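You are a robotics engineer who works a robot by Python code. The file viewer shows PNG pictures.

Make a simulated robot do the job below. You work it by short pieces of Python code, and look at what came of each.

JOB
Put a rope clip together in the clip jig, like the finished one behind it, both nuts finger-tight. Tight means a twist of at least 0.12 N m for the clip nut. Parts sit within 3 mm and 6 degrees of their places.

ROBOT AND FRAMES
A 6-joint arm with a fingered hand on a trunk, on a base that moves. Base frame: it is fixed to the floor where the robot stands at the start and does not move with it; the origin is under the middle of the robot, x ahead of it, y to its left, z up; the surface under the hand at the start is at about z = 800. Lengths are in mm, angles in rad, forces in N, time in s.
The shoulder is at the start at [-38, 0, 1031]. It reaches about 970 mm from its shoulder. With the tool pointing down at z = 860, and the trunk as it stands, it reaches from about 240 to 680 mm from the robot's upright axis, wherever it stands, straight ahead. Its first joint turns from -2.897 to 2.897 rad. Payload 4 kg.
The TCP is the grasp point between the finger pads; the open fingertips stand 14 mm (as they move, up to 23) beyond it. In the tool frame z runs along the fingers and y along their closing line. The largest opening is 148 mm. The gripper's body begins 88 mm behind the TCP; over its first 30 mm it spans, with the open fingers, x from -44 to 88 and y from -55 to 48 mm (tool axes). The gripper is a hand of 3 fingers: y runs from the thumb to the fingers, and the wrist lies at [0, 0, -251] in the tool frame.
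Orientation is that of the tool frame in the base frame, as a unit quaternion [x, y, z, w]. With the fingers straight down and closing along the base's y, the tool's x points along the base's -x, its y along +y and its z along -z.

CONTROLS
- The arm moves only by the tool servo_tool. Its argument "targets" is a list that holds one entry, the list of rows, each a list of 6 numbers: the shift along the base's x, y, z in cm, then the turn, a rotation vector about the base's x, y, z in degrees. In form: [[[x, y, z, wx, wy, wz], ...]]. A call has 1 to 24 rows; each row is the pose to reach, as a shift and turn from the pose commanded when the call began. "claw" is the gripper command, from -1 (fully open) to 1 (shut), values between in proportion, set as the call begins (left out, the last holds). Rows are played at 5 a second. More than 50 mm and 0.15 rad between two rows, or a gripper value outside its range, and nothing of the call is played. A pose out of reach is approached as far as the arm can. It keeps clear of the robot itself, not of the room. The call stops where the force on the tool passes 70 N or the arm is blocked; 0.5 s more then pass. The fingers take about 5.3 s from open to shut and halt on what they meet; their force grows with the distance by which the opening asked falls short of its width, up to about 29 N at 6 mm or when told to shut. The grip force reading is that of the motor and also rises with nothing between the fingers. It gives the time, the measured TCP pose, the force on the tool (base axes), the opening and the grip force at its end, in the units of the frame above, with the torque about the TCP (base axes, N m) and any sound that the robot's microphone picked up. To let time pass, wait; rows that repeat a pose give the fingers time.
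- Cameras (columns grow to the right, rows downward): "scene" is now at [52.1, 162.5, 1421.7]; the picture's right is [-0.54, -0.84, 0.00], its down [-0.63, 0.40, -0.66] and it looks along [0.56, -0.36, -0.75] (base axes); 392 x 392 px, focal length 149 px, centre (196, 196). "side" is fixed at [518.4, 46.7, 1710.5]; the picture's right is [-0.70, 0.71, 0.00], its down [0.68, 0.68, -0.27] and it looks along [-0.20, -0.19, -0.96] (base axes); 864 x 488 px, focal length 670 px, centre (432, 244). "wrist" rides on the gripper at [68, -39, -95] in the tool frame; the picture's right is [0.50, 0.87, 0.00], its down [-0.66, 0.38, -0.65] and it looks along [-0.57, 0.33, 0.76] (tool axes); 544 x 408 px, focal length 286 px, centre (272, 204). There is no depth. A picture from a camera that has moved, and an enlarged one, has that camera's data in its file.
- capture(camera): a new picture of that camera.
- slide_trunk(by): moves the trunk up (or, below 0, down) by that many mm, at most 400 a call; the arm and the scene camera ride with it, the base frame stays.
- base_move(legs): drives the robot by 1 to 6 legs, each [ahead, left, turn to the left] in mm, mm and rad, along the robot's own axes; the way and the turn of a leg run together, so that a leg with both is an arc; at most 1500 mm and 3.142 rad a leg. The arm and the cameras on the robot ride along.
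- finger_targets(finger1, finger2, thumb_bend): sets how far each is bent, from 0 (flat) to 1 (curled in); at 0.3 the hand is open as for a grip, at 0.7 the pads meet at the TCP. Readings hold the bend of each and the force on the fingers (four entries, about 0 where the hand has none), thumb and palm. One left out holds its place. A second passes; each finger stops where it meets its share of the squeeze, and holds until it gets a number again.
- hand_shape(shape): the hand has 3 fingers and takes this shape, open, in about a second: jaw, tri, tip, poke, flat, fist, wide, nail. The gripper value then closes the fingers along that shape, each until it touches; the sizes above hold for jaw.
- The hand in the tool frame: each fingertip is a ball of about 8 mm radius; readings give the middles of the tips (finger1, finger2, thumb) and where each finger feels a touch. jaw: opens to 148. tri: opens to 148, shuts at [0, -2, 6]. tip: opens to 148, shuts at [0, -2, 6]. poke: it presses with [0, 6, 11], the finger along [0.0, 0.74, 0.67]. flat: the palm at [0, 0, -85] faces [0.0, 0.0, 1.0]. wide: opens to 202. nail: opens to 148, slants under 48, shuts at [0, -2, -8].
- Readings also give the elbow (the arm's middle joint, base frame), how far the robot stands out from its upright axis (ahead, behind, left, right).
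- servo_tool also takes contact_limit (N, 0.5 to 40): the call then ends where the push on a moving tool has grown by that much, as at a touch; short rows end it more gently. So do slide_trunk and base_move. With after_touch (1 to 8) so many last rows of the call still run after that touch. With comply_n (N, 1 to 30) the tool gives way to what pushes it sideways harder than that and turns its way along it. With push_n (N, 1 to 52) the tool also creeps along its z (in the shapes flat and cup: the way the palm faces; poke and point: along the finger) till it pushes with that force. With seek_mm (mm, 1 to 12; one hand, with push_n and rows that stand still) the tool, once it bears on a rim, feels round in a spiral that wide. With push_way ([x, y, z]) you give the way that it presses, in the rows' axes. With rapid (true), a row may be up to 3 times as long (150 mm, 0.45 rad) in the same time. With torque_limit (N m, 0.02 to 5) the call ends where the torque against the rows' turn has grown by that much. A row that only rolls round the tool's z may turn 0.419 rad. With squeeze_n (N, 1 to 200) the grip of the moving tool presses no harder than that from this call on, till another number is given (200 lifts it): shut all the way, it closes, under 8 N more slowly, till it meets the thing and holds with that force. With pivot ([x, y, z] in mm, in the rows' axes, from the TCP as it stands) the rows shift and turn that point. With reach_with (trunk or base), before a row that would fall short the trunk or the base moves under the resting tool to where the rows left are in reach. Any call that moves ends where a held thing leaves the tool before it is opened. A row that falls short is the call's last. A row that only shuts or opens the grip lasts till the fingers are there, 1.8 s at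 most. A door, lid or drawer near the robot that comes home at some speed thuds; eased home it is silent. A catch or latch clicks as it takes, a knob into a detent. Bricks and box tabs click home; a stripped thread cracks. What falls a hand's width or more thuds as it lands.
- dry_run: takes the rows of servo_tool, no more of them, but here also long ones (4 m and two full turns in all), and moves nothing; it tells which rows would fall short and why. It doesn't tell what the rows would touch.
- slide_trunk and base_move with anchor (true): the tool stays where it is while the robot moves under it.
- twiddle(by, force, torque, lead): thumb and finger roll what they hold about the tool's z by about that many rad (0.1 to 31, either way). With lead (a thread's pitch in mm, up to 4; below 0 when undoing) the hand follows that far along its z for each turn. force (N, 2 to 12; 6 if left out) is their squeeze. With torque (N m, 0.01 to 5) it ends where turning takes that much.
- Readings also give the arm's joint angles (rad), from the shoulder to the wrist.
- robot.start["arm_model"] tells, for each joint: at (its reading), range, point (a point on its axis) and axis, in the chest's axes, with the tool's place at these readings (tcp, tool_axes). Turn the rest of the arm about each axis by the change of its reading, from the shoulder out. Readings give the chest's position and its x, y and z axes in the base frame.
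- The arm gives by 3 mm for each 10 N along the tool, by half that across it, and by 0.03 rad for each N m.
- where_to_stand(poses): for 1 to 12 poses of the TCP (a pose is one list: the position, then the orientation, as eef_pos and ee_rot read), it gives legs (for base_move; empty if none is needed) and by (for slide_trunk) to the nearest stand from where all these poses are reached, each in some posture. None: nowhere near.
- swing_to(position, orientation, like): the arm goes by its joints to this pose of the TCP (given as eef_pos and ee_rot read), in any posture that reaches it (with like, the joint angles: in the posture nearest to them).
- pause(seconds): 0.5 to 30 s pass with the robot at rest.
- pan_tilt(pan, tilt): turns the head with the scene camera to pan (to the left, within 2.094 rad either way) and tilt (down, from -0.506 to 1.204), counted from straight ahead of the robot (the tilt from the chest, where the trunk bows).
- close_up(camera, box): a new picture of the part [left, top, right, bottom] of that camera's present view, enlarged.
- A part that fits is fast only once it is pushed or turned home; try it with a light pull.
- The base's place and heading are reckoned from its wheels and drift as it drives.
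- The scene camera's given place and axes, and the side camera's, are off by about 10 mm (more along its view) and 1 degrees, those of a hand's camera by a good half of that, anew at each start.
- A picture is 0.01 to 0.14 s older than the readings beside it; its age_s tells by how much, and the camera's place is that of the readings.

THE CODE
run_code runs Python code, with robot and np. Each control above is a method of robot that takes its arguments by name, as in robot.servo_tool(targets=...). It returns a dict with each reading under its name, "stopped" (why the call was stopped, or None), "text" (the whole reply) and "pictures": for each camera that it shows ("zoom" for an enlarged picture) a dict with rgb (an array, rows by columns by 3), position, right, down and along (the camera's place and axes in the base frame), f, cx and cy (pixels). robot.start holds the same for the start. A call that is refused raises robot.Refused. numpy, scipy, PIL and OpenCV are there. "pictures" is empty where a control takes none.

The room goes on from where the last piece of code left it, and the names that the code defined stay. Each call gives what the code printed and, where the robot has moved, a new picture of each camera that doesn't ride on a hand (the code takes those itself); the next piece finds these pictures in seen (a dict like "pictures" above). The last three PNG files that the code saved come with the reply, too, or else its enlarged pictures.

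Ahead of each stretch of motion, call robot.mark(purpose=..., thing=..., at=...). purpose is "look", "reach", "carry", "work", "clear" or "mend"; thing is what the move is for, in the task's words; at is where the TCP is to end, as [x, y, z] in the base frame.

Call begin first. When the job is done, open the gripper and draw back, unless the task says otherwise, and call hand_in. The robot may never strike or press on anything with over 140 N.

Request:
begin()

```text
The code runs in /workdir/runs/start0.
clock: 0.0
eef_pos: [382.3, -145.9, 1116.7]
ee_rot: [0.0, 1.0, 0.0, 0.0]
ft_force: [-0.4, 0.1, 0.3]
torque: [0.0, -0.01, 0.05]
gripper_width: 148.0
grip_force: 0.2
shape: jaw
bend: [0.3, 0.3, 0.3]
finger forces: [0.0, 0.0, 0.0, 0.0, 0.1, 0.0]
fingertips: [[70.6, 40.9, 6.3], [-71.6, 41.2, 6.2], [0.3, -81.3, 5.7]]
joint angles: [0.394, -0.012, 0.0, 1.597, 0.073, 1.386, -1.972]
elbow: [62.3, -14.1, 1391.7]
trunk travel left (down, up): [-181.0, 136.0]
robot x, y, heading: [0.2, -2.8, -0.0]
stands out: [464.0, 312.0, 359.0, 260.0]
chest position: [-67.9, -0.2, 1036.4]
chest axes: [[0.9827, 0.0, -0.1854], [0.0, 1.0, 0.0], [0.1854, 0.0, 0.9827]]
head pan, tilt: [-0.569, 0.846]
at 0 s; pictures: scene, side
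```

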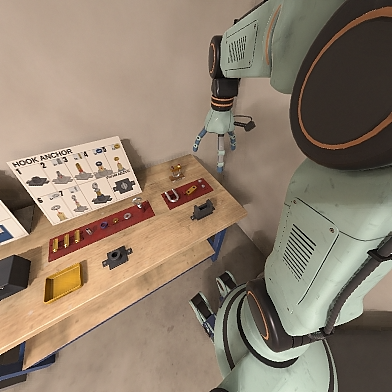

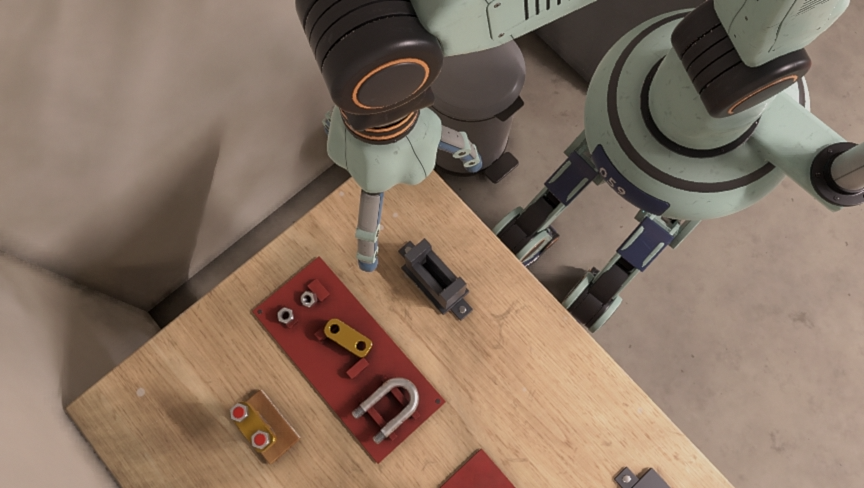

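```python
from PIL import Image
import json
print({k:v for k,v in robot.start.items() if k not in('pictures','text')})
def sv(p,name):
    Image.fromarray(p['rgb']).save(name)
def cam(p): return {k:(np.round(v,4).tolist() if k!='rgb' else v.shape) for k,v in p.items()}
for k,p in robot.start['pictures'].items(): print(k,cam(p))
r=robot.close_up(camera='side',box=[240,240,460,470]); z1=r['pictures']['zoom']; sv(z1,'a.png'); print(cam(z1))
r=robot.close_up(camera='side',box=[385,225,485,325]); z2=r['pictures']['zoom']; sv(z2,'b.png'); print(cam(z2))
r=robot.close_up(camera='side',box=[215,375,315,475]); z3=r['pictures']['zoom']; sv(z3,'c.png'); print(cam(z3))
```

```text
{'stopped': None, 'clock': 0.0, 'eef_pos': [382.3, -145.9, 1116.7], 'ee_rot': [0.0, 1.0, 0.0, 0.0], 'ft_force': [-0.4, 0.1, 0.3], 'torque': [0.0, -0.01, 0.05], 'gripper_width': 148.0, 'grip_force': 0.2, 'shape': 'jaw', 'bend': [0.3, 0.3, 0.3], 'finger forces': [0.0, 0.0, 0.0, 0.0, 0.1, 0.0], 'fingertips': [[70.6, 40.9, 6.3], [-71.6, 41.2, 6.2], [0.3, -81.3, 5.7]], 'joint angles': [0.394, -0.012, 0.0, 1.597, 0.073, 1.386, -1.972], 'elbow': [62.3, -14.1, 1391.7], 'trunk travel left (down, up)': [-181.0, 136.0], 'robot x, y, heading': [0.2, -2.8, -0.0], 'stands out': [464.0, 312.0, 359.0, 260.0], 'chest position': [-67.9, -0.2, 1036.4], 'chest axes': [[0.9827, 0.0, -0.1854], [0.0, 1.0, 0.0], [0.1854, 0.0, 0.9827]], 'head pan, tilt': [-0.569, 0.846], 'arm_model': {'at': [0.39444, -0.01257, 0.0, 1.59715, 0.07261, 1.38492, -1.9724], 'range': [[-2.86234, 2.86234], [-1.46608, 2.05949], [0.0, 0.0], [0.03491, 2.56563], [-2.86234, 2.86234], [-2.00713, 2.00713], [-3.00197, 3.00197]], 'point': [[30.0, 0.0, -167.5], [30.0, 0.0, 0.0], [28.7, 0.5, 112.3], [60.7, -12.8, 374.8], [163.3, -55.5, 411.4], [380.3, -145.8, 408.1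], [393.3, -145.8, 339.4]], 'axis': [[0.0, 0.0, -1.0], [0.3842, 0.9232, 0.0], [0.0, 0.0, 0.0], [0.3842, 0.9232, 0.0], [0.9231, -0.3842, -0.0137], [0.3841, 0.9204, 0.0726], [0.1856, 0.0, -0.9826]], 'slides': [False, False, False, False, False, False, False], 'tcp': [426.8, -145.8, 161.8], 'tool_axes': [[-0.9826, 0.0, -0.1856], [0.0, 1.0, 0.0], [0.1856, 0.0, -0.9826]]}}
scene {'position': [52.1, 162.5, 1421.7], 'right': [-0.5383, -0.8428, 0.0], 'down': [-0.6317, 0.4035, -0.662], 'along': [0.5579, -0.3563, -0.7495], 'f': 149.3, 'cx': 196.0, 'cy': 196.0, 'age_s': 0.041, 'rgb': (392, 392, 3)}
wrist {'position': [315.0, -185.0, 1210.0], 'right': [-0.5009, 0.8655, -0.0004], 'down': [0.6534, 0.3785, 0.6556], 'along': [0.5675, 0.3281, -0.7551], 'f': 286.1, 'cx': 272.0, 'cy': 204.0, 'age_s': 0.047, 'rgb': (408, 544, 3)}
side {'position': [518.4, 46.7, 1710.5], 'right': [-0.702, 0.7122, 0.0], 'down': [0.6848, 0.675, -0.2747], 'along': [-0.1956, -0.1929, -0.9615], 'f': 670.4, 'cx': 432.0, 'cy': 244.0, 'age_s': 0.022, 'rgb': (488, 864, 3)}
{'position': [518.4, 46.7, 1710.5], 'right': [-0.702, 0.7122, 0.0], 'down': [0.6848, 0.675, -0.2747], 'along': [-0.1956, -0.1929, -0.9615], 'f': 1422.4, 'cx': 606.0, 'cy': 8.5, 'age_s': 0.022, 'rgb': (488, 864, 3)}
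{'position': [518.4, 46.7, 1710.5], 'right': [-0.702, 0.7122, 0.0], 'down': [0.6848, 0.675, -0.2747], 'along': [-0.1956, -0.1929, -0.9615], 'f': 3271.5, 'cx': 417.4, 'cy': 92.7, 'age_s': 0.022, 'rgb': (488, 864, 3)}
{'position': [518.4, 46.7, 1710.5], 'right': [-0.702, 0.7122, 0.0], 'down': [0.6848, 0.675, -0.2747], 'along': [-0.1956, -0.1929, -0.9615], 'f': 3271.5, 'cx': 1247.0, 'cy': -639.3, 'age_s': 0.022, 'rgb': (488, 864, 3)}
at 0 s; pictures: a.png, b.png, c.png
```

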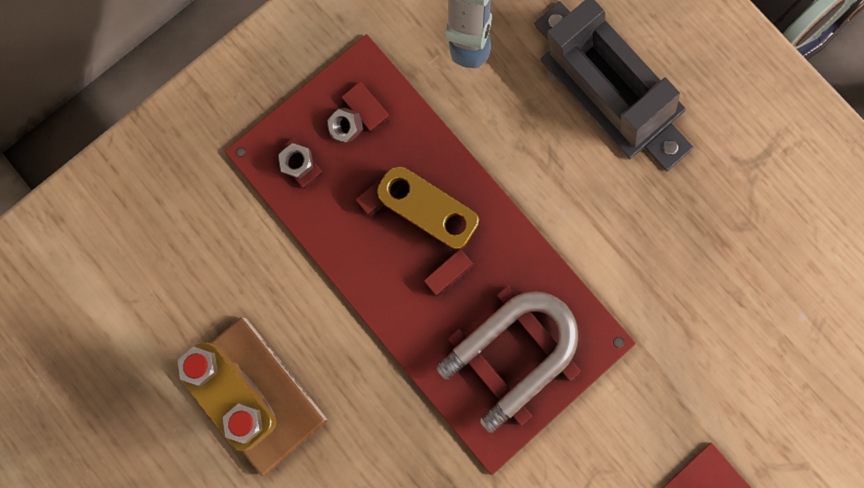

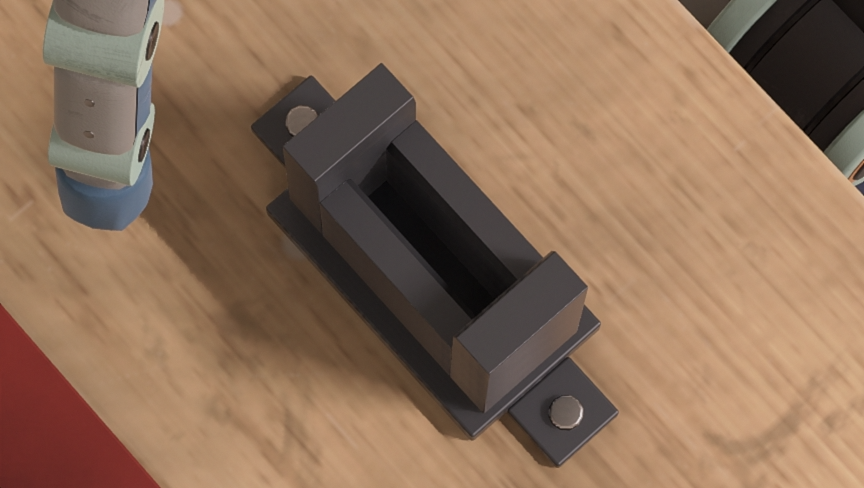

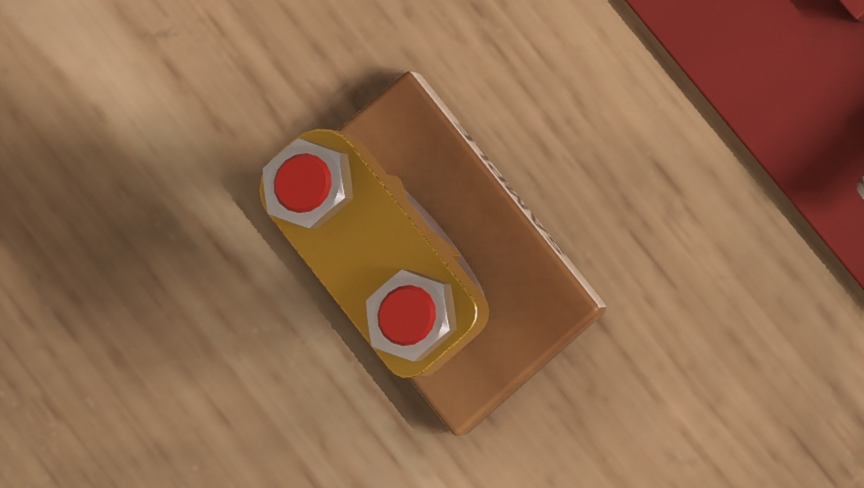

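```python
r=robot.close_up(camera='scene',box=[155,155,225,225]); s1=r['pictures']['zoom']; Image.fromarray(s1['rgb']).resize((1000,1000),Image.LANCZOS).save('a.png'); print(cam(s1))
r=robot.capture(camera='wrist'); w0=r['pictures']['wrist']; sv(w0,'b.png'); print(cam(w0))
r=robot.close_up(camera='scene',box=[160,155,195,190]); s2=r['pictures']['zoom']; Image.fromarray(s2['rgb']).resize((800,800),Image.LANCZOS).save('c.png'); print(cam(s2))
```

```text
{'position': [52.1, 162.5, 1421.7], 'right': [-0.5383, -0.8428, 0.0], 'down': [-0.6317, 0.4035, -0.662], 'along': [0.5579, -0.3563, -0.7495], 'f': 836.0, 'cx': 229.6, 'cy': 229.6, 'age_s': 0.041, 'rgb': (392, 392, 3)}
{'position': [315.0, -185.0, 1210.0], 'right': [-0.5009, 0.8655, -0.0004], 'down': [0.6534, 0.3785, 0.6556], 'along': [0.5675, 0.3281, -0.7551], 'f': 286.1, 'cx': 272.0, 'cy': 204.0, 'age_s': 0.047, 'rgb': (408, 544, 3)}
{'position': [52.1, 162.5, 1421.7], 'right': [-0.5383, -0.8428, 0.0], 'down': [-0.6317, 0.4035, -0.662], 'along': [0.5579, -0.3563, -0.7495], 'f': 1672.0, 'cx': 403.2, 'cy': 459.2, 'age_s': 0.041, 'rgb': (392, 392, 3)}
at 0 s; pictures: a.png, b.png, c.png
```

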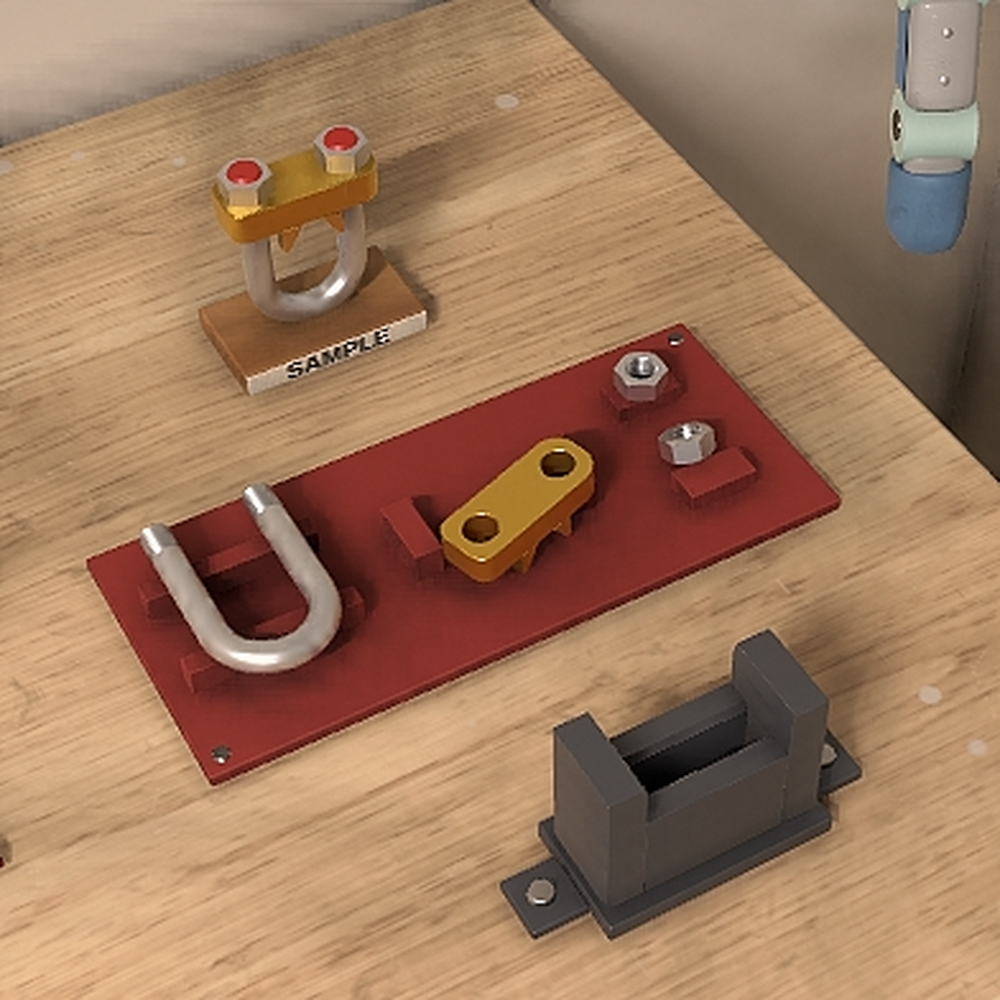

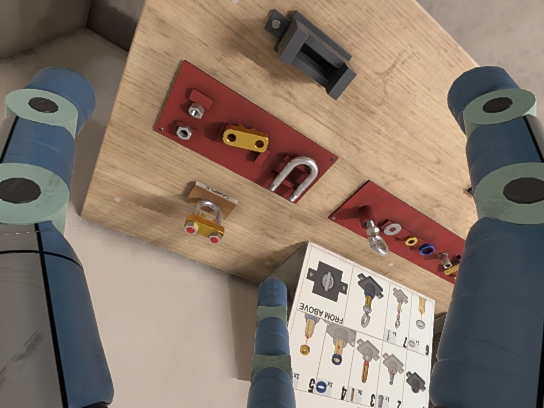

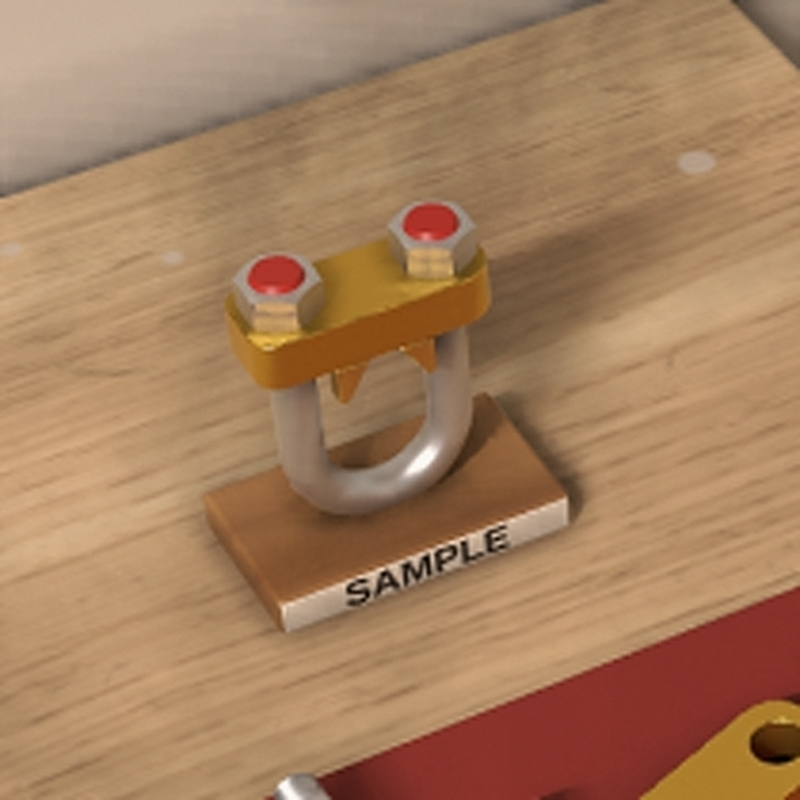

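```python
def zoom(c,box,name=None,size=None):
    r=robot.close_up(camera=c,box=box); p=r['pictures']['zoom']
    if name:
        im=Image.fromarray(p['rgb'])
        if size: im=im.resize((int(im.width*size),int(im.height*size)),Image.LANCZOS)
        im.save(name)
    return p
wa=zoom('wrist',[160,80,280,170],'a.png',2); print(cam(wa))
wb=zoom('wrist',[250,135,350,210],'b.png',2); print(cam(wb))
wc=zoom('wrist',[245,0,381,102],'c.png',2); print(cam(wc))
```

```text
{'position': [315.0, -185.0, 1210.0], 'right': [-0.5009, 0.8655, -0.0004], 'down': [0.6534, 0.3785, 0.6556], 'along': [0.5675, 0.3281, -0.7551], 'f': 1296.8, 'cx': 507.7, 'cy': 562.1, 'age_s': 0.047, 'rgb': (408, 544, 3)}
{'position': [315.0, -185.0, 1210.0], 'right': [-0.5009, 0.8655, -0.0004], 'down': [0.6534, 0.3785, 0.6556], 'along': [0.5675, 0.3281, -0.7551], 'f': 1556.2, 'cx': 119.7, 'cy': 375.4, 'age_s': 0.047, 'rgb': (408, 544, 3)}
{'position': [315.0, -185.0, 1210.0], 'right': [-0.5009, 0.8655, -0.0004], 'down': [0.6534, 0.3785, 0.6556], 'along': [0.5675, 0.3281, -0.7551], 'f': 1144.3, 'cx': 108.0, 'cy': 816.0, 'age_s': 0.047, 'rgb': (408, 544, 3)}
at 0 s; pictures: a.png, b.png, c.png
```

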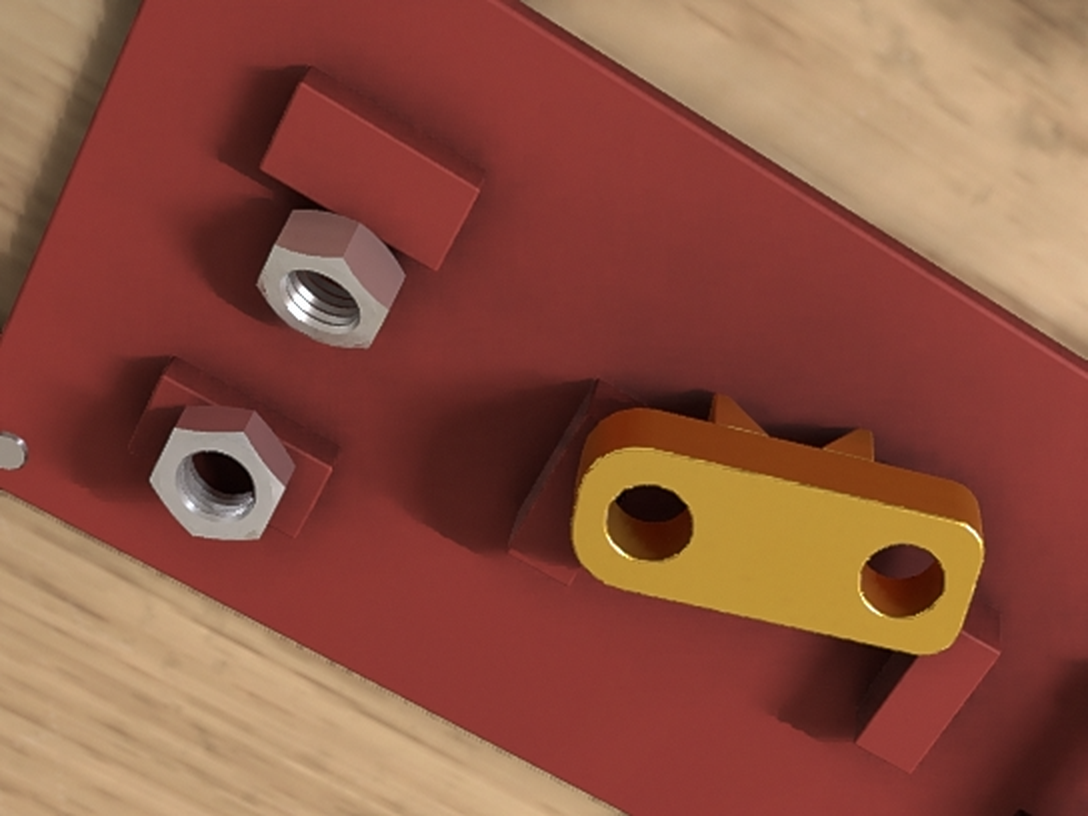

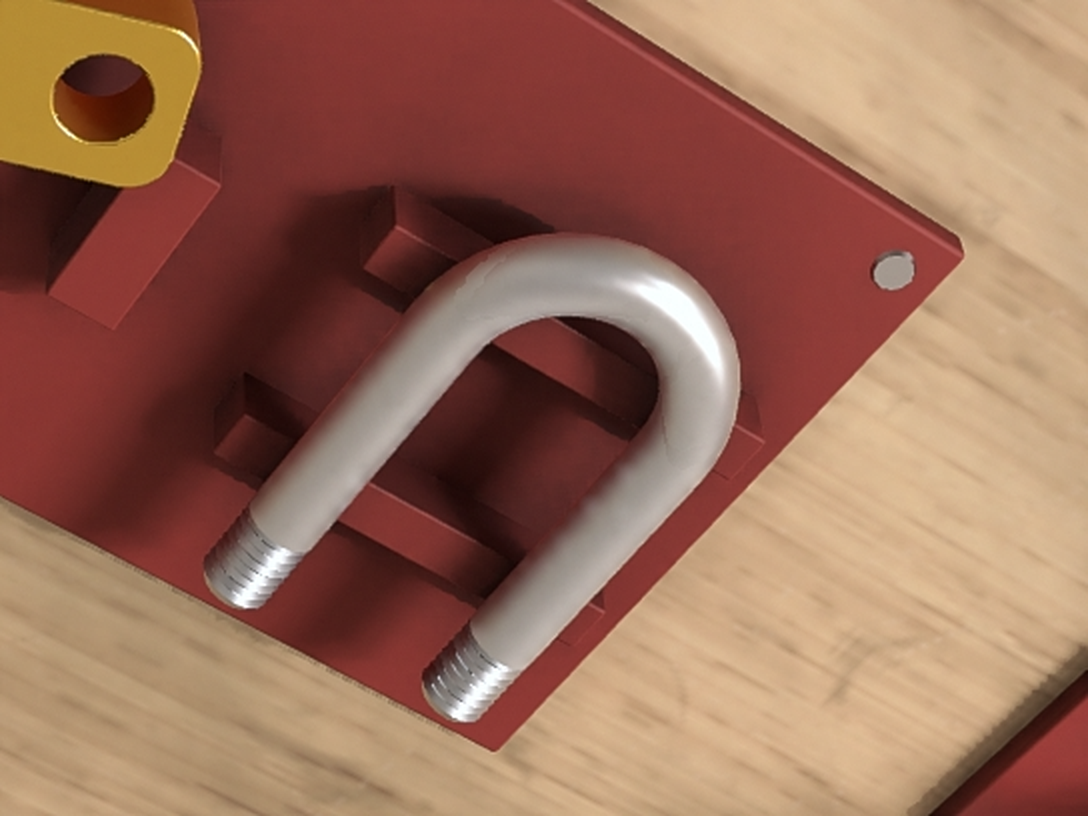

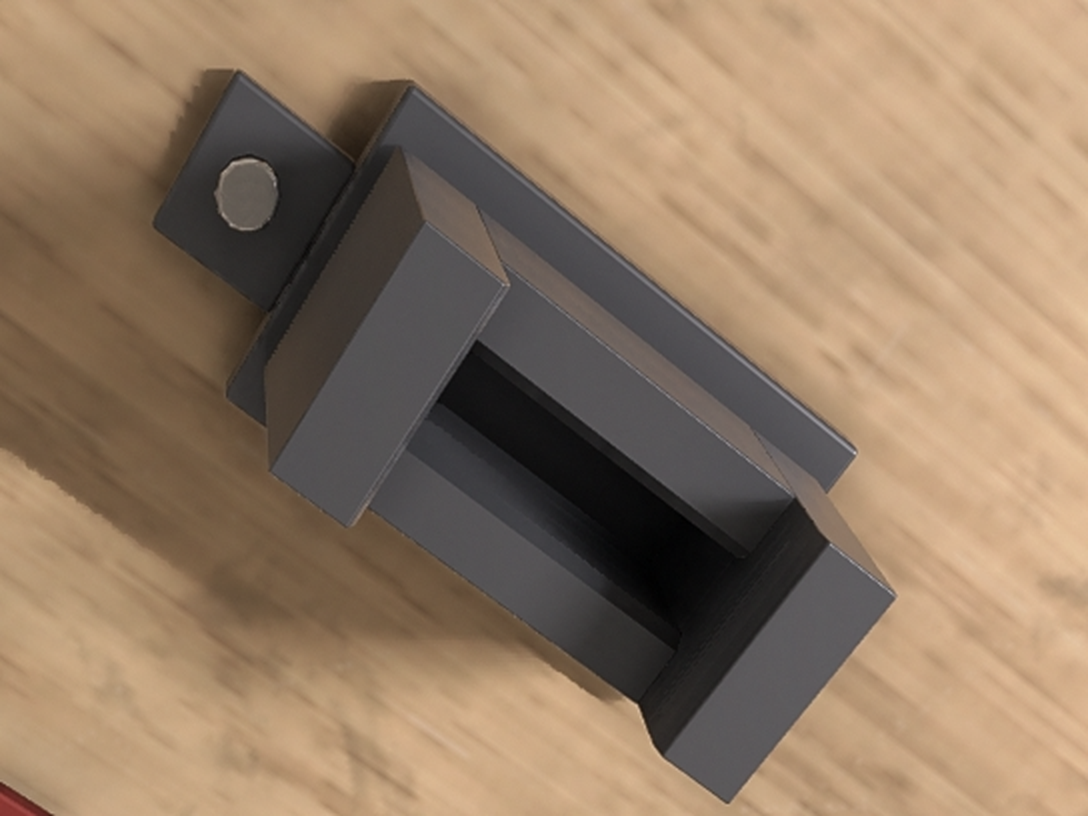

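```python
sa=zoom('side',[262,268,342,338],'a.png',1.5); print(cam(sa))
sb=zoom('side',[305,305,385,385],'b.png',1.5); print(cam(sb))
sc=zoom('side',[340,365,430,455],'c.png',1.5); print(cam(sc))
```

```text
{'position': [518.4, 46.7, 1710.5], 'right': [-0.702, 0.7122, 0.0], 'down': [0.6848, 0.675, -0.2747], 'along': [-0.1956, -0.1929, -0.9615], 'f': 4673.5, 'cx': 1338.3, 'cy': -167.3, 'age_s': 0.022, 'rgb': (488, 864, 3)}
{'position': [518.4, 46.7, 1710.5], 'right': [-0.702, 0.7122, 0.0], 'down': [0.6848, 0.675, -0.2747], 'along': [-0.1956, -0.1929, -0.9615], 'f': 4089.3, 'cx': 962.7, 'cy': -372.1, 'age_s': 0.022, 'rgb': (488, 864, 3)}
{'position': [518.4, 46.7, 1710.5], 'right': [-0.702, 0.7122, 0.0], 'down': [0.6848, 0.675, -0.2747], 'along': [-0.1956, -0.1929, -0.9615], 'f': 3635.0, 'cx': 686.8, 'cy': -656.1, 'age_s': 0.022, 'rgb': (488, 864, 3)}
at 0 s; pictures: a.png, b.png, c.png
```

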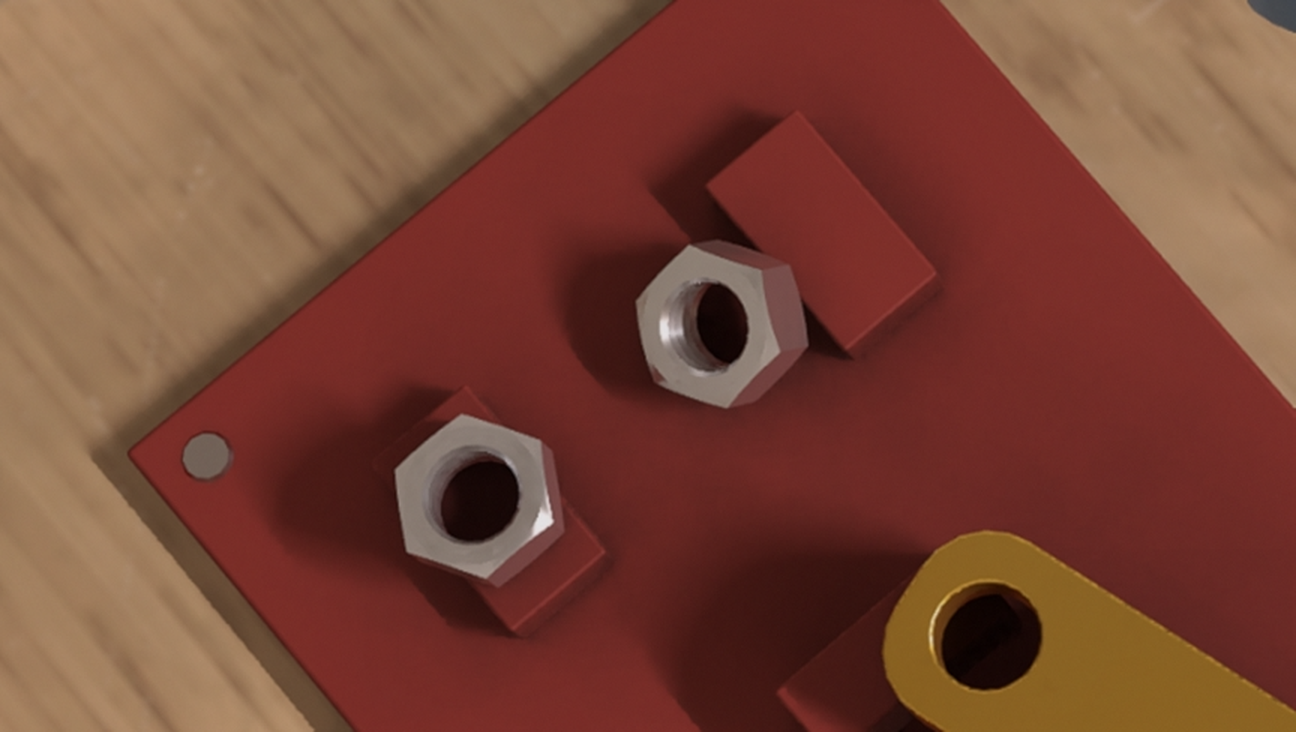

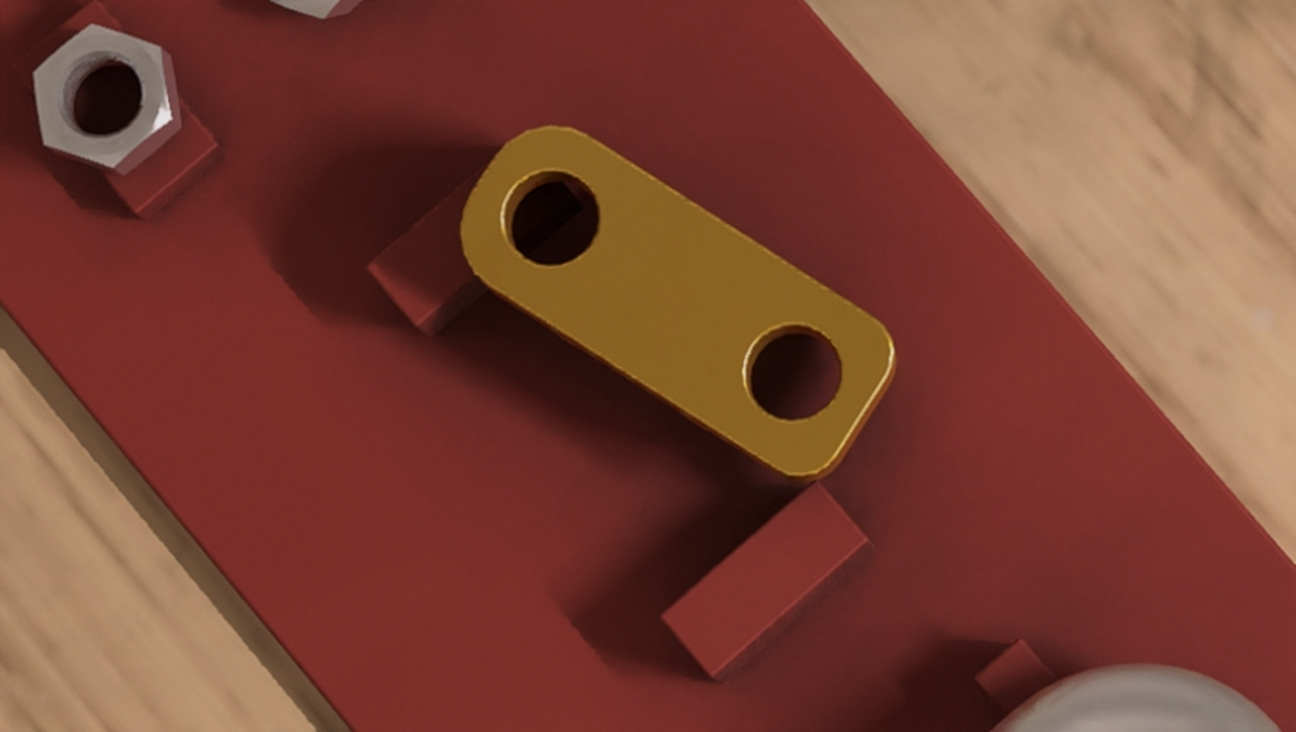

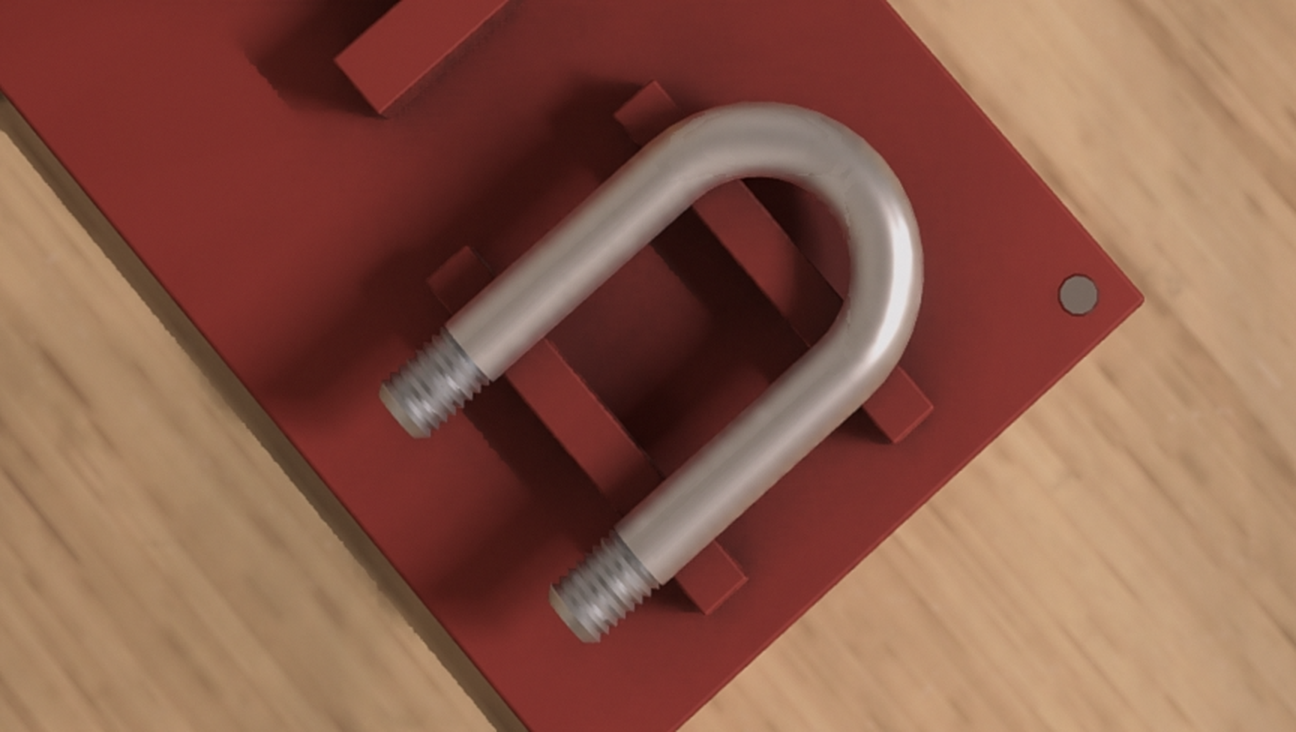

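```python
ca=zoom('scene',[180,172,215,207],'a.png',2.5); print(cam(ca))
cb=zoom('scene',[158,180,190,212],'b.png',2.5); print(cam(cb))
cc=zoom('scene',[186,192,218,224],'c.png',2.5); print(cam(cc))
```

```text
{'position': [52.1, 162.5, 1421.7], 'right': [-0.5383, -0.8428, 0.0], 'down': [-0.6317, 0.4035, -0.662], 'along': [0.5579, -0.3563, -0.7495], 'f': 1672.0, 'cx': 179.2, 'cy': 268.8, 'age_s': 0.041, 'rgb': (392, 392, 3)}
{'position': [52.1, 162.5, 1421.7], 'right': [-0.5383, -0.8428, 0.0], 'down': [-0.6317, 0.4035, -0.662], 'along': [0.5579, -0.3563, -0.7495], 'f': 1828.7, 'cx': 465.5, 'cy': 196.0, 'age_s': 0.041, 'rgb': (392, 392, 3)}
{'position': [52.1, 162.5, 1421.7], 'right': [-0.5383, -0.8428, 0.0], 'down': [-0.6317, 0.4035, -0.662], 'along': [0.5579, -0.3563, -0.7495], 'f': 1828.7, 'cx': 122.5, 'cy': 49.0, 'age_s': 0.041, 'rgb': (392, 392, 3)}
at 0 s; pictures: a.png, b.png, c.png
```

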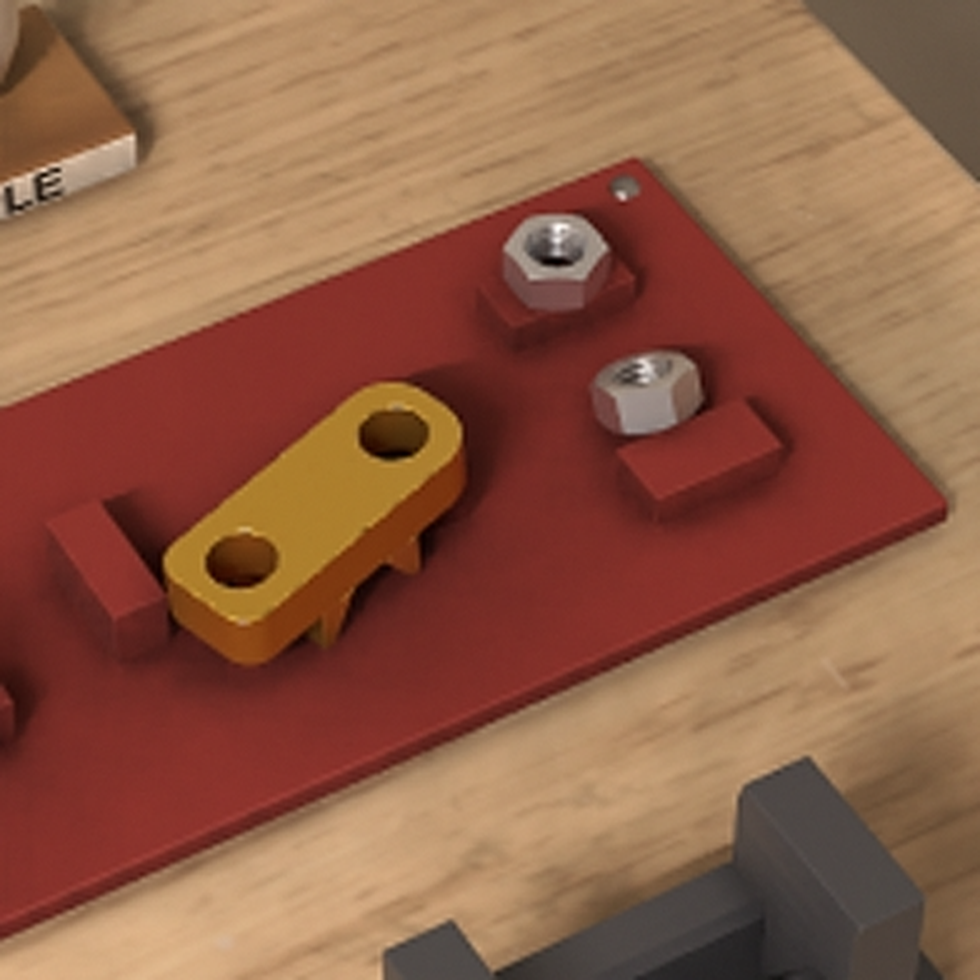

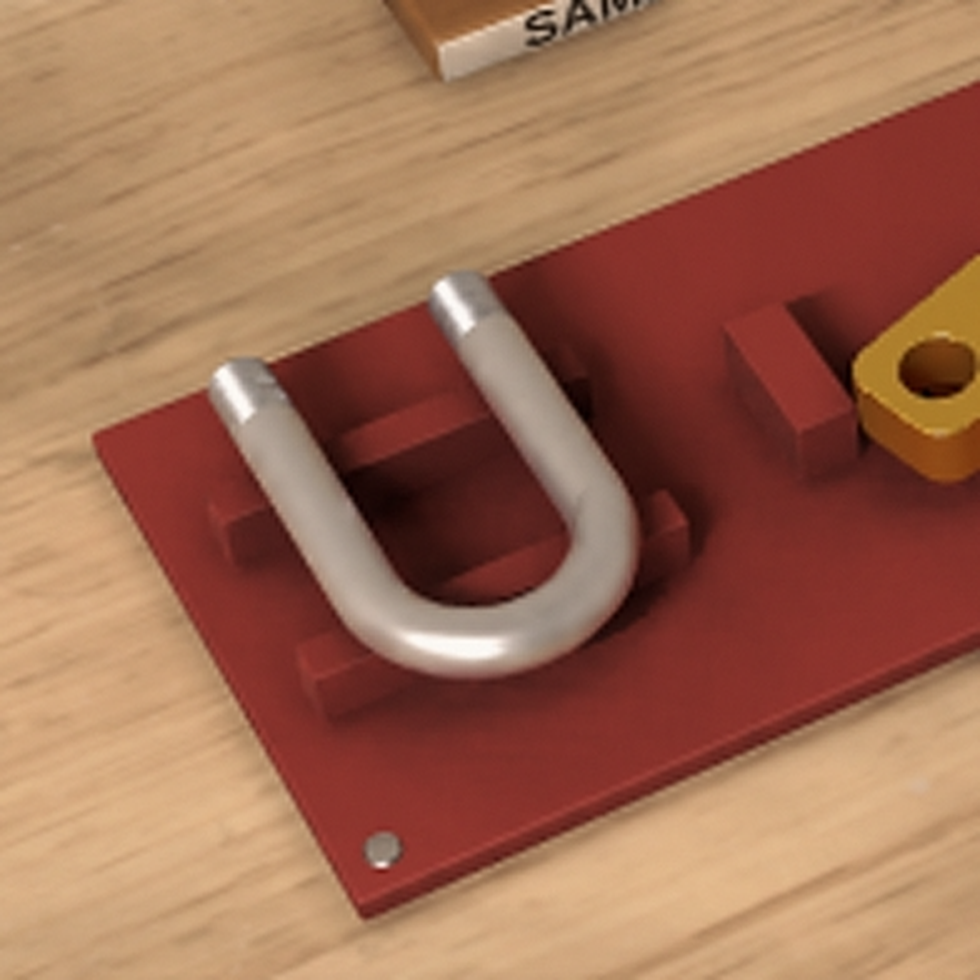

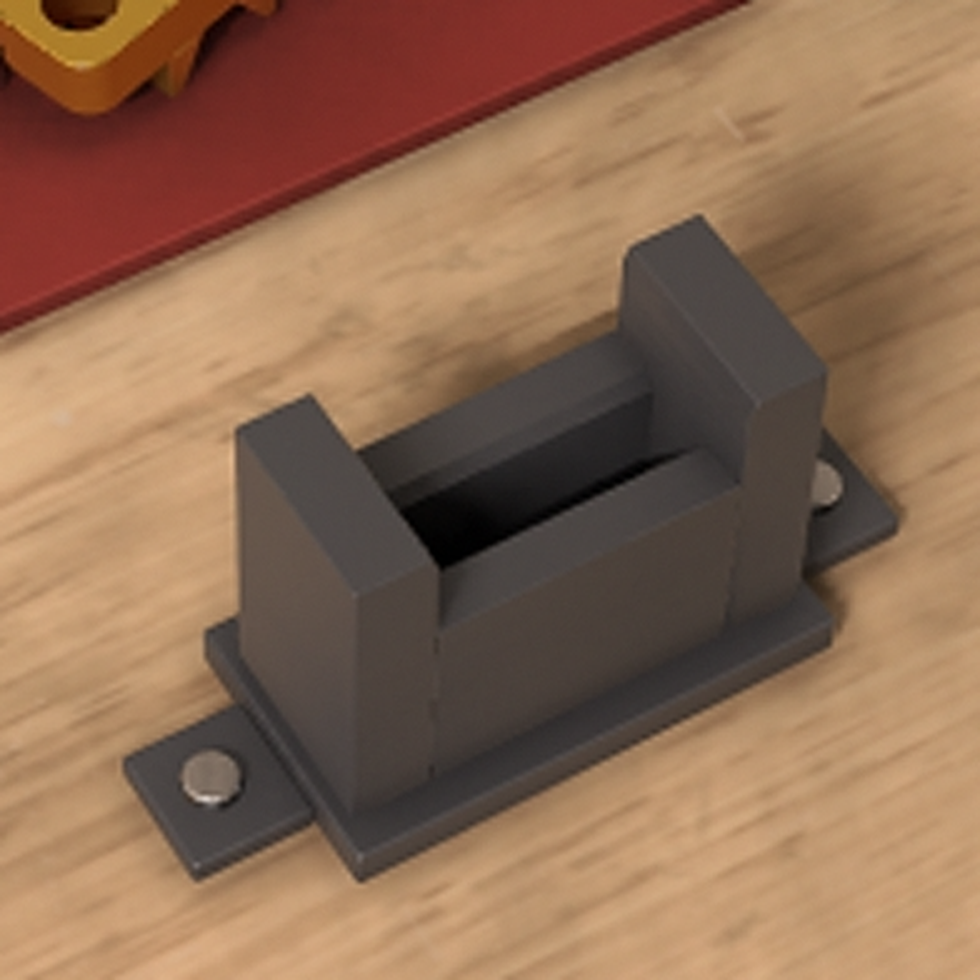

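```python
from scipy.spatial.transform import Rotation as Rot
from scipy.optimize import least_squares
np.set_printoptions(precision=2,suppress=True,linewidth=160)
def cframe(p):
    M=np.array([p['right'],p['down'],p['along']],float).T
    u,s,vt=np.linalg.svd(M); return u@vt,np.array(p['position'],float)
CORR={'side':np.zeros(6),'scene':np.zeros(6),'wrist':np.zeros(6)}
def cpose(p,c,corr=None):
    d=(corr or CORR)[c]; M,t=cframe(p)
    return M@Rot.from_rotvec(d[3:]).as_matrix(), t+M@d[:3]
def proj(p,c,X,corr=None):
    M,t=cpose(p,c,corr); q=(np.atleast_2d(X)-t)@M
    return np.c_[p['cx']+p['f']*q[:,0]/q[:,2],p['cy']+p['f']*q[:,1]/q[:,2]]
def ray(p,c,uv,s=1):
    M,t=cpose(p,c); d=M@np.array([(uv[0]/s-p['cx'])/p['f'],(uv[1]/s-p['cy'])/p['f'],1]); return t,d/np.linalg.norm(d)
def onz(p,c,uv,z,s=1):
    t,d=ray(p,c,uv,s); return t+d*(z-t[2])/d[2]
def tri(obs):
    A=np.zeros((3,3));b=np.zeros(3);rs=[ray(p,c,uv,s) for p,c,s,uv in obs]
    for t,d in rs:
        P=np.eye(3)-np.outer(d,d);A+=P;b+=P@t
    X=np.linalg.solve(A,b)
    return X,[round(float(np.linalg.norm(np.cross(X-t,d))),2) for t,d in rs]
OBS={}
def add(p,c,s,**k):
    for n,uv in k.items(): OBS.setdefault(n,[]).append((p,c,s,uv))
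add(sa,'side',1.5,mB=(130,453),sB=(206,455),r00=(798,111),r01=(936,272),r11=(847,348),r10=(707,186),n1=(473.5,495.5),n2=(708,326))
add(wa,'wrist',2,r00=(303,81),r01=(480,188),r11=(437,270),r10=(260,167),sB=(8,451),n1=(217.5,484.5),n2=(323,298),h1=(649,522),h2=(901,581))
add(ca,'scene',2.5,r11=(617,452),r10=(745,398),r00=(783,446),r01=(657,501),mB=(636,157),sB=(624,186),n1=(556,245),h1=(393,433),h2=(241,559))
add(z2,'side',1,a00=(382,63),a01=(415,98),a11=(317,181),a10=(284,146),b00=(553,251),b01=(587,287),b11=(489,374),b10=(454,338),js1=(301,120),js2=(566,411),t01=(618,410),t11=(559,463),p01=(600,322),p11=(474,434),p10=(267,210),t00=(313,76),t10=(251,126))
add(wc,'wrist',2,a00=(426,221),a01=(508,285),a11=(350,527),a10=(271,471),b00=(832,543),b01=(895,596),b11=(728,802),b10=(664,757),js1=(246,194),t00=(237,72),t10=(153,224),p00=(413,84),p01=(857,452),p10=(227,397))
add(cc,'scene',2.5,a10=(699,214),a00=(826,372),a01=(757,404),a11=(627,247),b10=(311,394),b00=(438,562),b01=(358,596),b11=(236,429),js2=(211,774),t11=(124,762),t01=(197,868),p01=(360,857),p00=(831,622),p11=(205,635),t00=(897,518))
add(sc,'side',1.5,mD=(1141,298),sD=(1078,295))
add(wb,'wrist',2,mD=(962,253),sD=(893,271),mC=(495,751),q01=(220,185),q11=(113,329),q10=(50,292))
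add(cb,'scene',2.5,mD=(362,906),sD=(383,848),mC=(92,436),q11=(724,325),q10=(777,302),q00=(850,410),q01=(798,433))
add(sb,'side',1.5,q00=(818,484),q01=(868,541),q11=(714,677),q10=(663,617),h1=(550,217),h2=(792,372))
def bundle(extra=None,verbose=True):
    global CORR,PT
    names=[n for n in OBS if len(OBS[n])>1]
    X0=np.array([tri(OBS[n])[0] for n in names])
    cs=['side','scene','wrist']
    pre={}
    for n in names:
        for p,c,s,uv in OBS[n]:
            pre.setdefault(id(p),[p,c,[],[]]); pre[id(p)][2].append(names.index(n)); pre[id(p)][3].append(np.array(uv)/s)
    def res(x):
        corr={c:x[6*i:6*i+6] for i,c in enumerate(cs)}; X=x[18:].reshape(-1,3); out=[]
        for p,c,ii,uv in pre.values():
            dist=np.linalg.norm(X0[ii]-np.array(p['position']),axis=1)
            out+=list(((proj(p,c,X[ii],corr)-np.array(uv))*(dist/p['f'])[:,None]/0.25).ravel())
        for c in cs:
            k=0.55 if c=='wrist' else 1
            out+=list(corr[c][:3]/(np.array([6,6,10])*k))+list(corr[c][3:]/(0.011*k))
        P=dict(zip(names,X))
        for grp in (['mB','mC','mD'],['sB','sD'],['a00','a01','a10','a11','b00','b01','b10','b11'],['t00','t01','t10','t11'],['p00','p01','p10','p11']):
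            zz=np.array([P[g][2] for g in grp]); out+=list((zz-zz.mean())/0.1)
        if extra: out+=list(extra(P,corr))
        return np.array(out)
    x0=np.r_[np.concatenate([CORR[c] for c in cs]),X0.ravel()]
    S=least_squares(res,x0,x_scale='jac',loss='soft_l1',f_scale=2)
    CORR={c:S.x[6*i:6*i+6] for i,c in enumerate(cs)}; PT=dict(zip(names,S.x[18:].reshape(-1,3)))
    for c in cs: print(c,CORR[c][:3],np.degrees(CORR[c][3:]))
    if verbose:
        for n in names: print(n,PT[n],tri(OBS[n])[1])
bundle()
```

```text
side [-3.43 -3.69 -3.68] [-0.38  0.04 -0.58]
scene [4.54 6.34 3.46] [-0.71  0.53  0.61]
wrist [0.88 2.31 2.64] [ 0.02 -0.26 -0.21]
mB [ 579.41 -238.16  812.71] [0.05, 0.05]
sB [ 572.39 -230.21  814.21] [0.26, 0.14, 0.13]
r00 [ 487.45 -208.29  821.31] [0.15, 0.17, 0.23]
r01 [ 489.26 -179.65  820.92] [0.26, 0.16, 0.12]
r11 [ 504.21 -180.45  821.26] [0.13, 0.19, 0.15]
r10 [ 502.57 -209.44  821.37] [0.38, 0.29, 0.63]
n1 [ 550.72 -197.58  830.85] [0.07, 0.19, 0.14]
n2 [ 514.97 -193.95  826.31] [0.09, 0.09]
h1 [ 516.69 -136.51  840.58] [0.14, 0.08, 0.13]
h2 [507.31 -96.63 837.61] [0.05, 0.07, 0.02]
a00 [ 352.7  -133.87  874.74] [0.12, 0.05, 0.14]
a01 [ 353.34 -121.04  874.78] [0.25, 0.06, 0.21]
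a11 [ 388.   -122.97  874.78] [0.14, 0.19, 0.22]
a10 [ 387.39 -135.97  874.77] [0.05, 0.08, 0.07]
b00 [356.57 -65.38 874.76] [0.46, 0.55, 0.64]
b01 [357.51 -52.79 874.74] [0.21, 0.08, 0.2]
b11 [392.1  -54.57 874.73] [0.14, 0.12, 0.11]
b10 [391.58 -67.26 874.75] [0.39, 0.36, 0.17]
js1 [ 369.3  -150.37  816.4 ] [0.07, 0.07]
js2 [375.66 -38.62 816.42] [0.07, 0.07]
t01 [364.61 -28.95 812.77] [0.05, 0.05]
t11 [386.91 -29.93 812.77] [0.25, 0.25]
p01 [351.03 -49.63 815.62] [0.11, 0.12, 0.04]
p11 [398.3  -52.09 815.59] [0.17, 0.17]
p10 [ 394.2  -138.88  815.57] [0.09, 0.09]
t00 [ 357.4  -158.58  812.77] [0.42, 0.36, 0.15]
t10 [ 380.06 -160.07  812.76] [0.02, 0.02]
p00 [ 345.79 -136.24  815.58] [0.26, 0.26]
mD [478.19  31.2  812.69] [0.07, 0.15, 0.11]
sD [485.24  23.59 814.23] [0.16, 0.13, 0.06]
mC [594.93  24.96 812.7 ] [0.09, 0.09]
q01 [516.07 -73.3  826.86] [0.26, 0.12, 0.21]
q11 [544.66 -74.94 827.22] [0.16, 0.22, 0.31]
q10 [544.06 -85.82 827.14] [0.18, 0.23, 0.1]
q00 [515.57 -83.81 826.76] [0.28, 0.28]
at 0 s; pictures: none, as the robot has not moved
```

```python
hs=zoom('scene',[180,95,260,175],'a.png',2.5)
hd=zoom('side',[310,90,500,280],'b.png',1.5)
rm=zoom('scene',[100,180,312,392],'c.png',2.5)
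R0=Rot.from_quat([0,1,0,0])
def pose(p,R): return list(map(float,p))+list(map(float,R.as_quat()))
def Ry(a): return Rot.from_euler('y',a,degrees=True)
def Rx(a): return Rot.from_euler('x',a,degrees=True)
def Rz(a): return Rot.from_euler('z',a,degrees=True)
for a in (0,20,30,45,60):
    for yaw in (0,180):
        Rp=Ry(a)*Rz(yaw)*R0; Rq=Ry(-90)*Rp
        o=[]
        for ps in ([pose([570,-10,830],Rp)],[pose([372,-94,890],Rq)],[pose([570,-10,830],Rp),pose([372,-94,890],Rq),pose([372,-94,960],Rq)]):
            r=robot.where_to_stand(poses=ps); o.append({k:r.get(k) for k in('legs','by')} if r else None)
        print(a,yaw,Rp.apply([0,0,1]),o)
print(r)
```

```text
0 0 [ 0.  0. -1.] [{'legs': [[75.0, 0.0, 0.0]], 'by': 0.0}, {'legs': [[-75.0, 75.0, 0.0]], 'by': 0.0}, {'legs': [[75.0, 150.0, 0.0]], 'by': 100.0}]
0 180 [ 0.  0. -1.] [{'legs': [[75.0, 0.0, 0.0]], 'by': 0.0}, {'legs': [[-75.0, 75.0, 0.0]], 'by': 0.0}, {'legs': [[75.0, 150.0, 0.0]], 'by': 100.0}]
20 0 [-0.34  0.   -0.94] [{'legs': [[150.0, 75.0, 0.0]], 'by': 0.0}, {'legs': [[-75.0, 75.0, 0.0]], 'by': 0.0}, {'legs': [[150.0, 225.0, 0.0]], 'by': 100.0}]
20 180 [-0.34  0.   -0.94] [{'legs': [[150.0, 75.0, 0.0]], 'by': 0.0}, {'legs': [[-75.0, 75.0, 0.0]], 'by': 0.0}, {'legs': [[150.0, 225.0, 0.0]], 'by': 100.0}]
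30 0 [-0.5   0.   -0.87] [{'legs': [[150.0, 75.0, 0.0]], 'by': 100.0}, {'legs': [[-75.0, 75.0, 0.0]], 'by': 0.0}, {'legs': [[150.0, 225.0, 0.0]], 'by': 0.0}]
30 180 [-0.5   0.   -0.87] [{'legs': [[150.0, 75.0, 0.0]], 'by': 100.0}, {'legs': [[-75.0, 75.0, 0.0]], 'by': 0.0}, {'legs': [[150.0, 225.0, 0.0]], 'by': 0.0}]
45 0 [-0.71  0.   -0.71] [{'legs': [[150.0, 75.0, 0.0]], 'by': 0.0}, {'legs': [[0.0, 75.0, 0.0]], 'by': 0.0}, {'legs': [[150.0, 225.0, 0.0]], 'by': 0.0}]
45 180 [-0.71 -0.   -0.71] [{'legs': [[150.0, 75.0, 0.0]], 'by': 0.0}, {'legs': [[0.0, 75.0, 0.0]], 'by': 0.0}, {'legs': [[150.0, 225.0, 0.0]], 'by': 0.0}]
60 0 [-0.87  0.   -0.5 ] [{'legs': [[150.0, 75.0, 0.0], [0.0, 0.0, 0.524]], 'by': 0.0}, {'legs': [], 'by': 0.0}, {'legs': None, 'by': None}]
60 180 [-0.87  0.   -0.5 ] [{'legs': [[150.0, 75.0, 0.0], [0.0, 0.0, 0.524]], 'by': 0.0}, {'legs': [], 'by': 0.0}, {'legs': None, 'by': None}]
{'stopped': None, 'text': 'legs: None\nby: None', 'legs': None, 'by': None, 'pictures': {}}
at 0 s; pictures: scene, side, a.png, b.png, c.png
```

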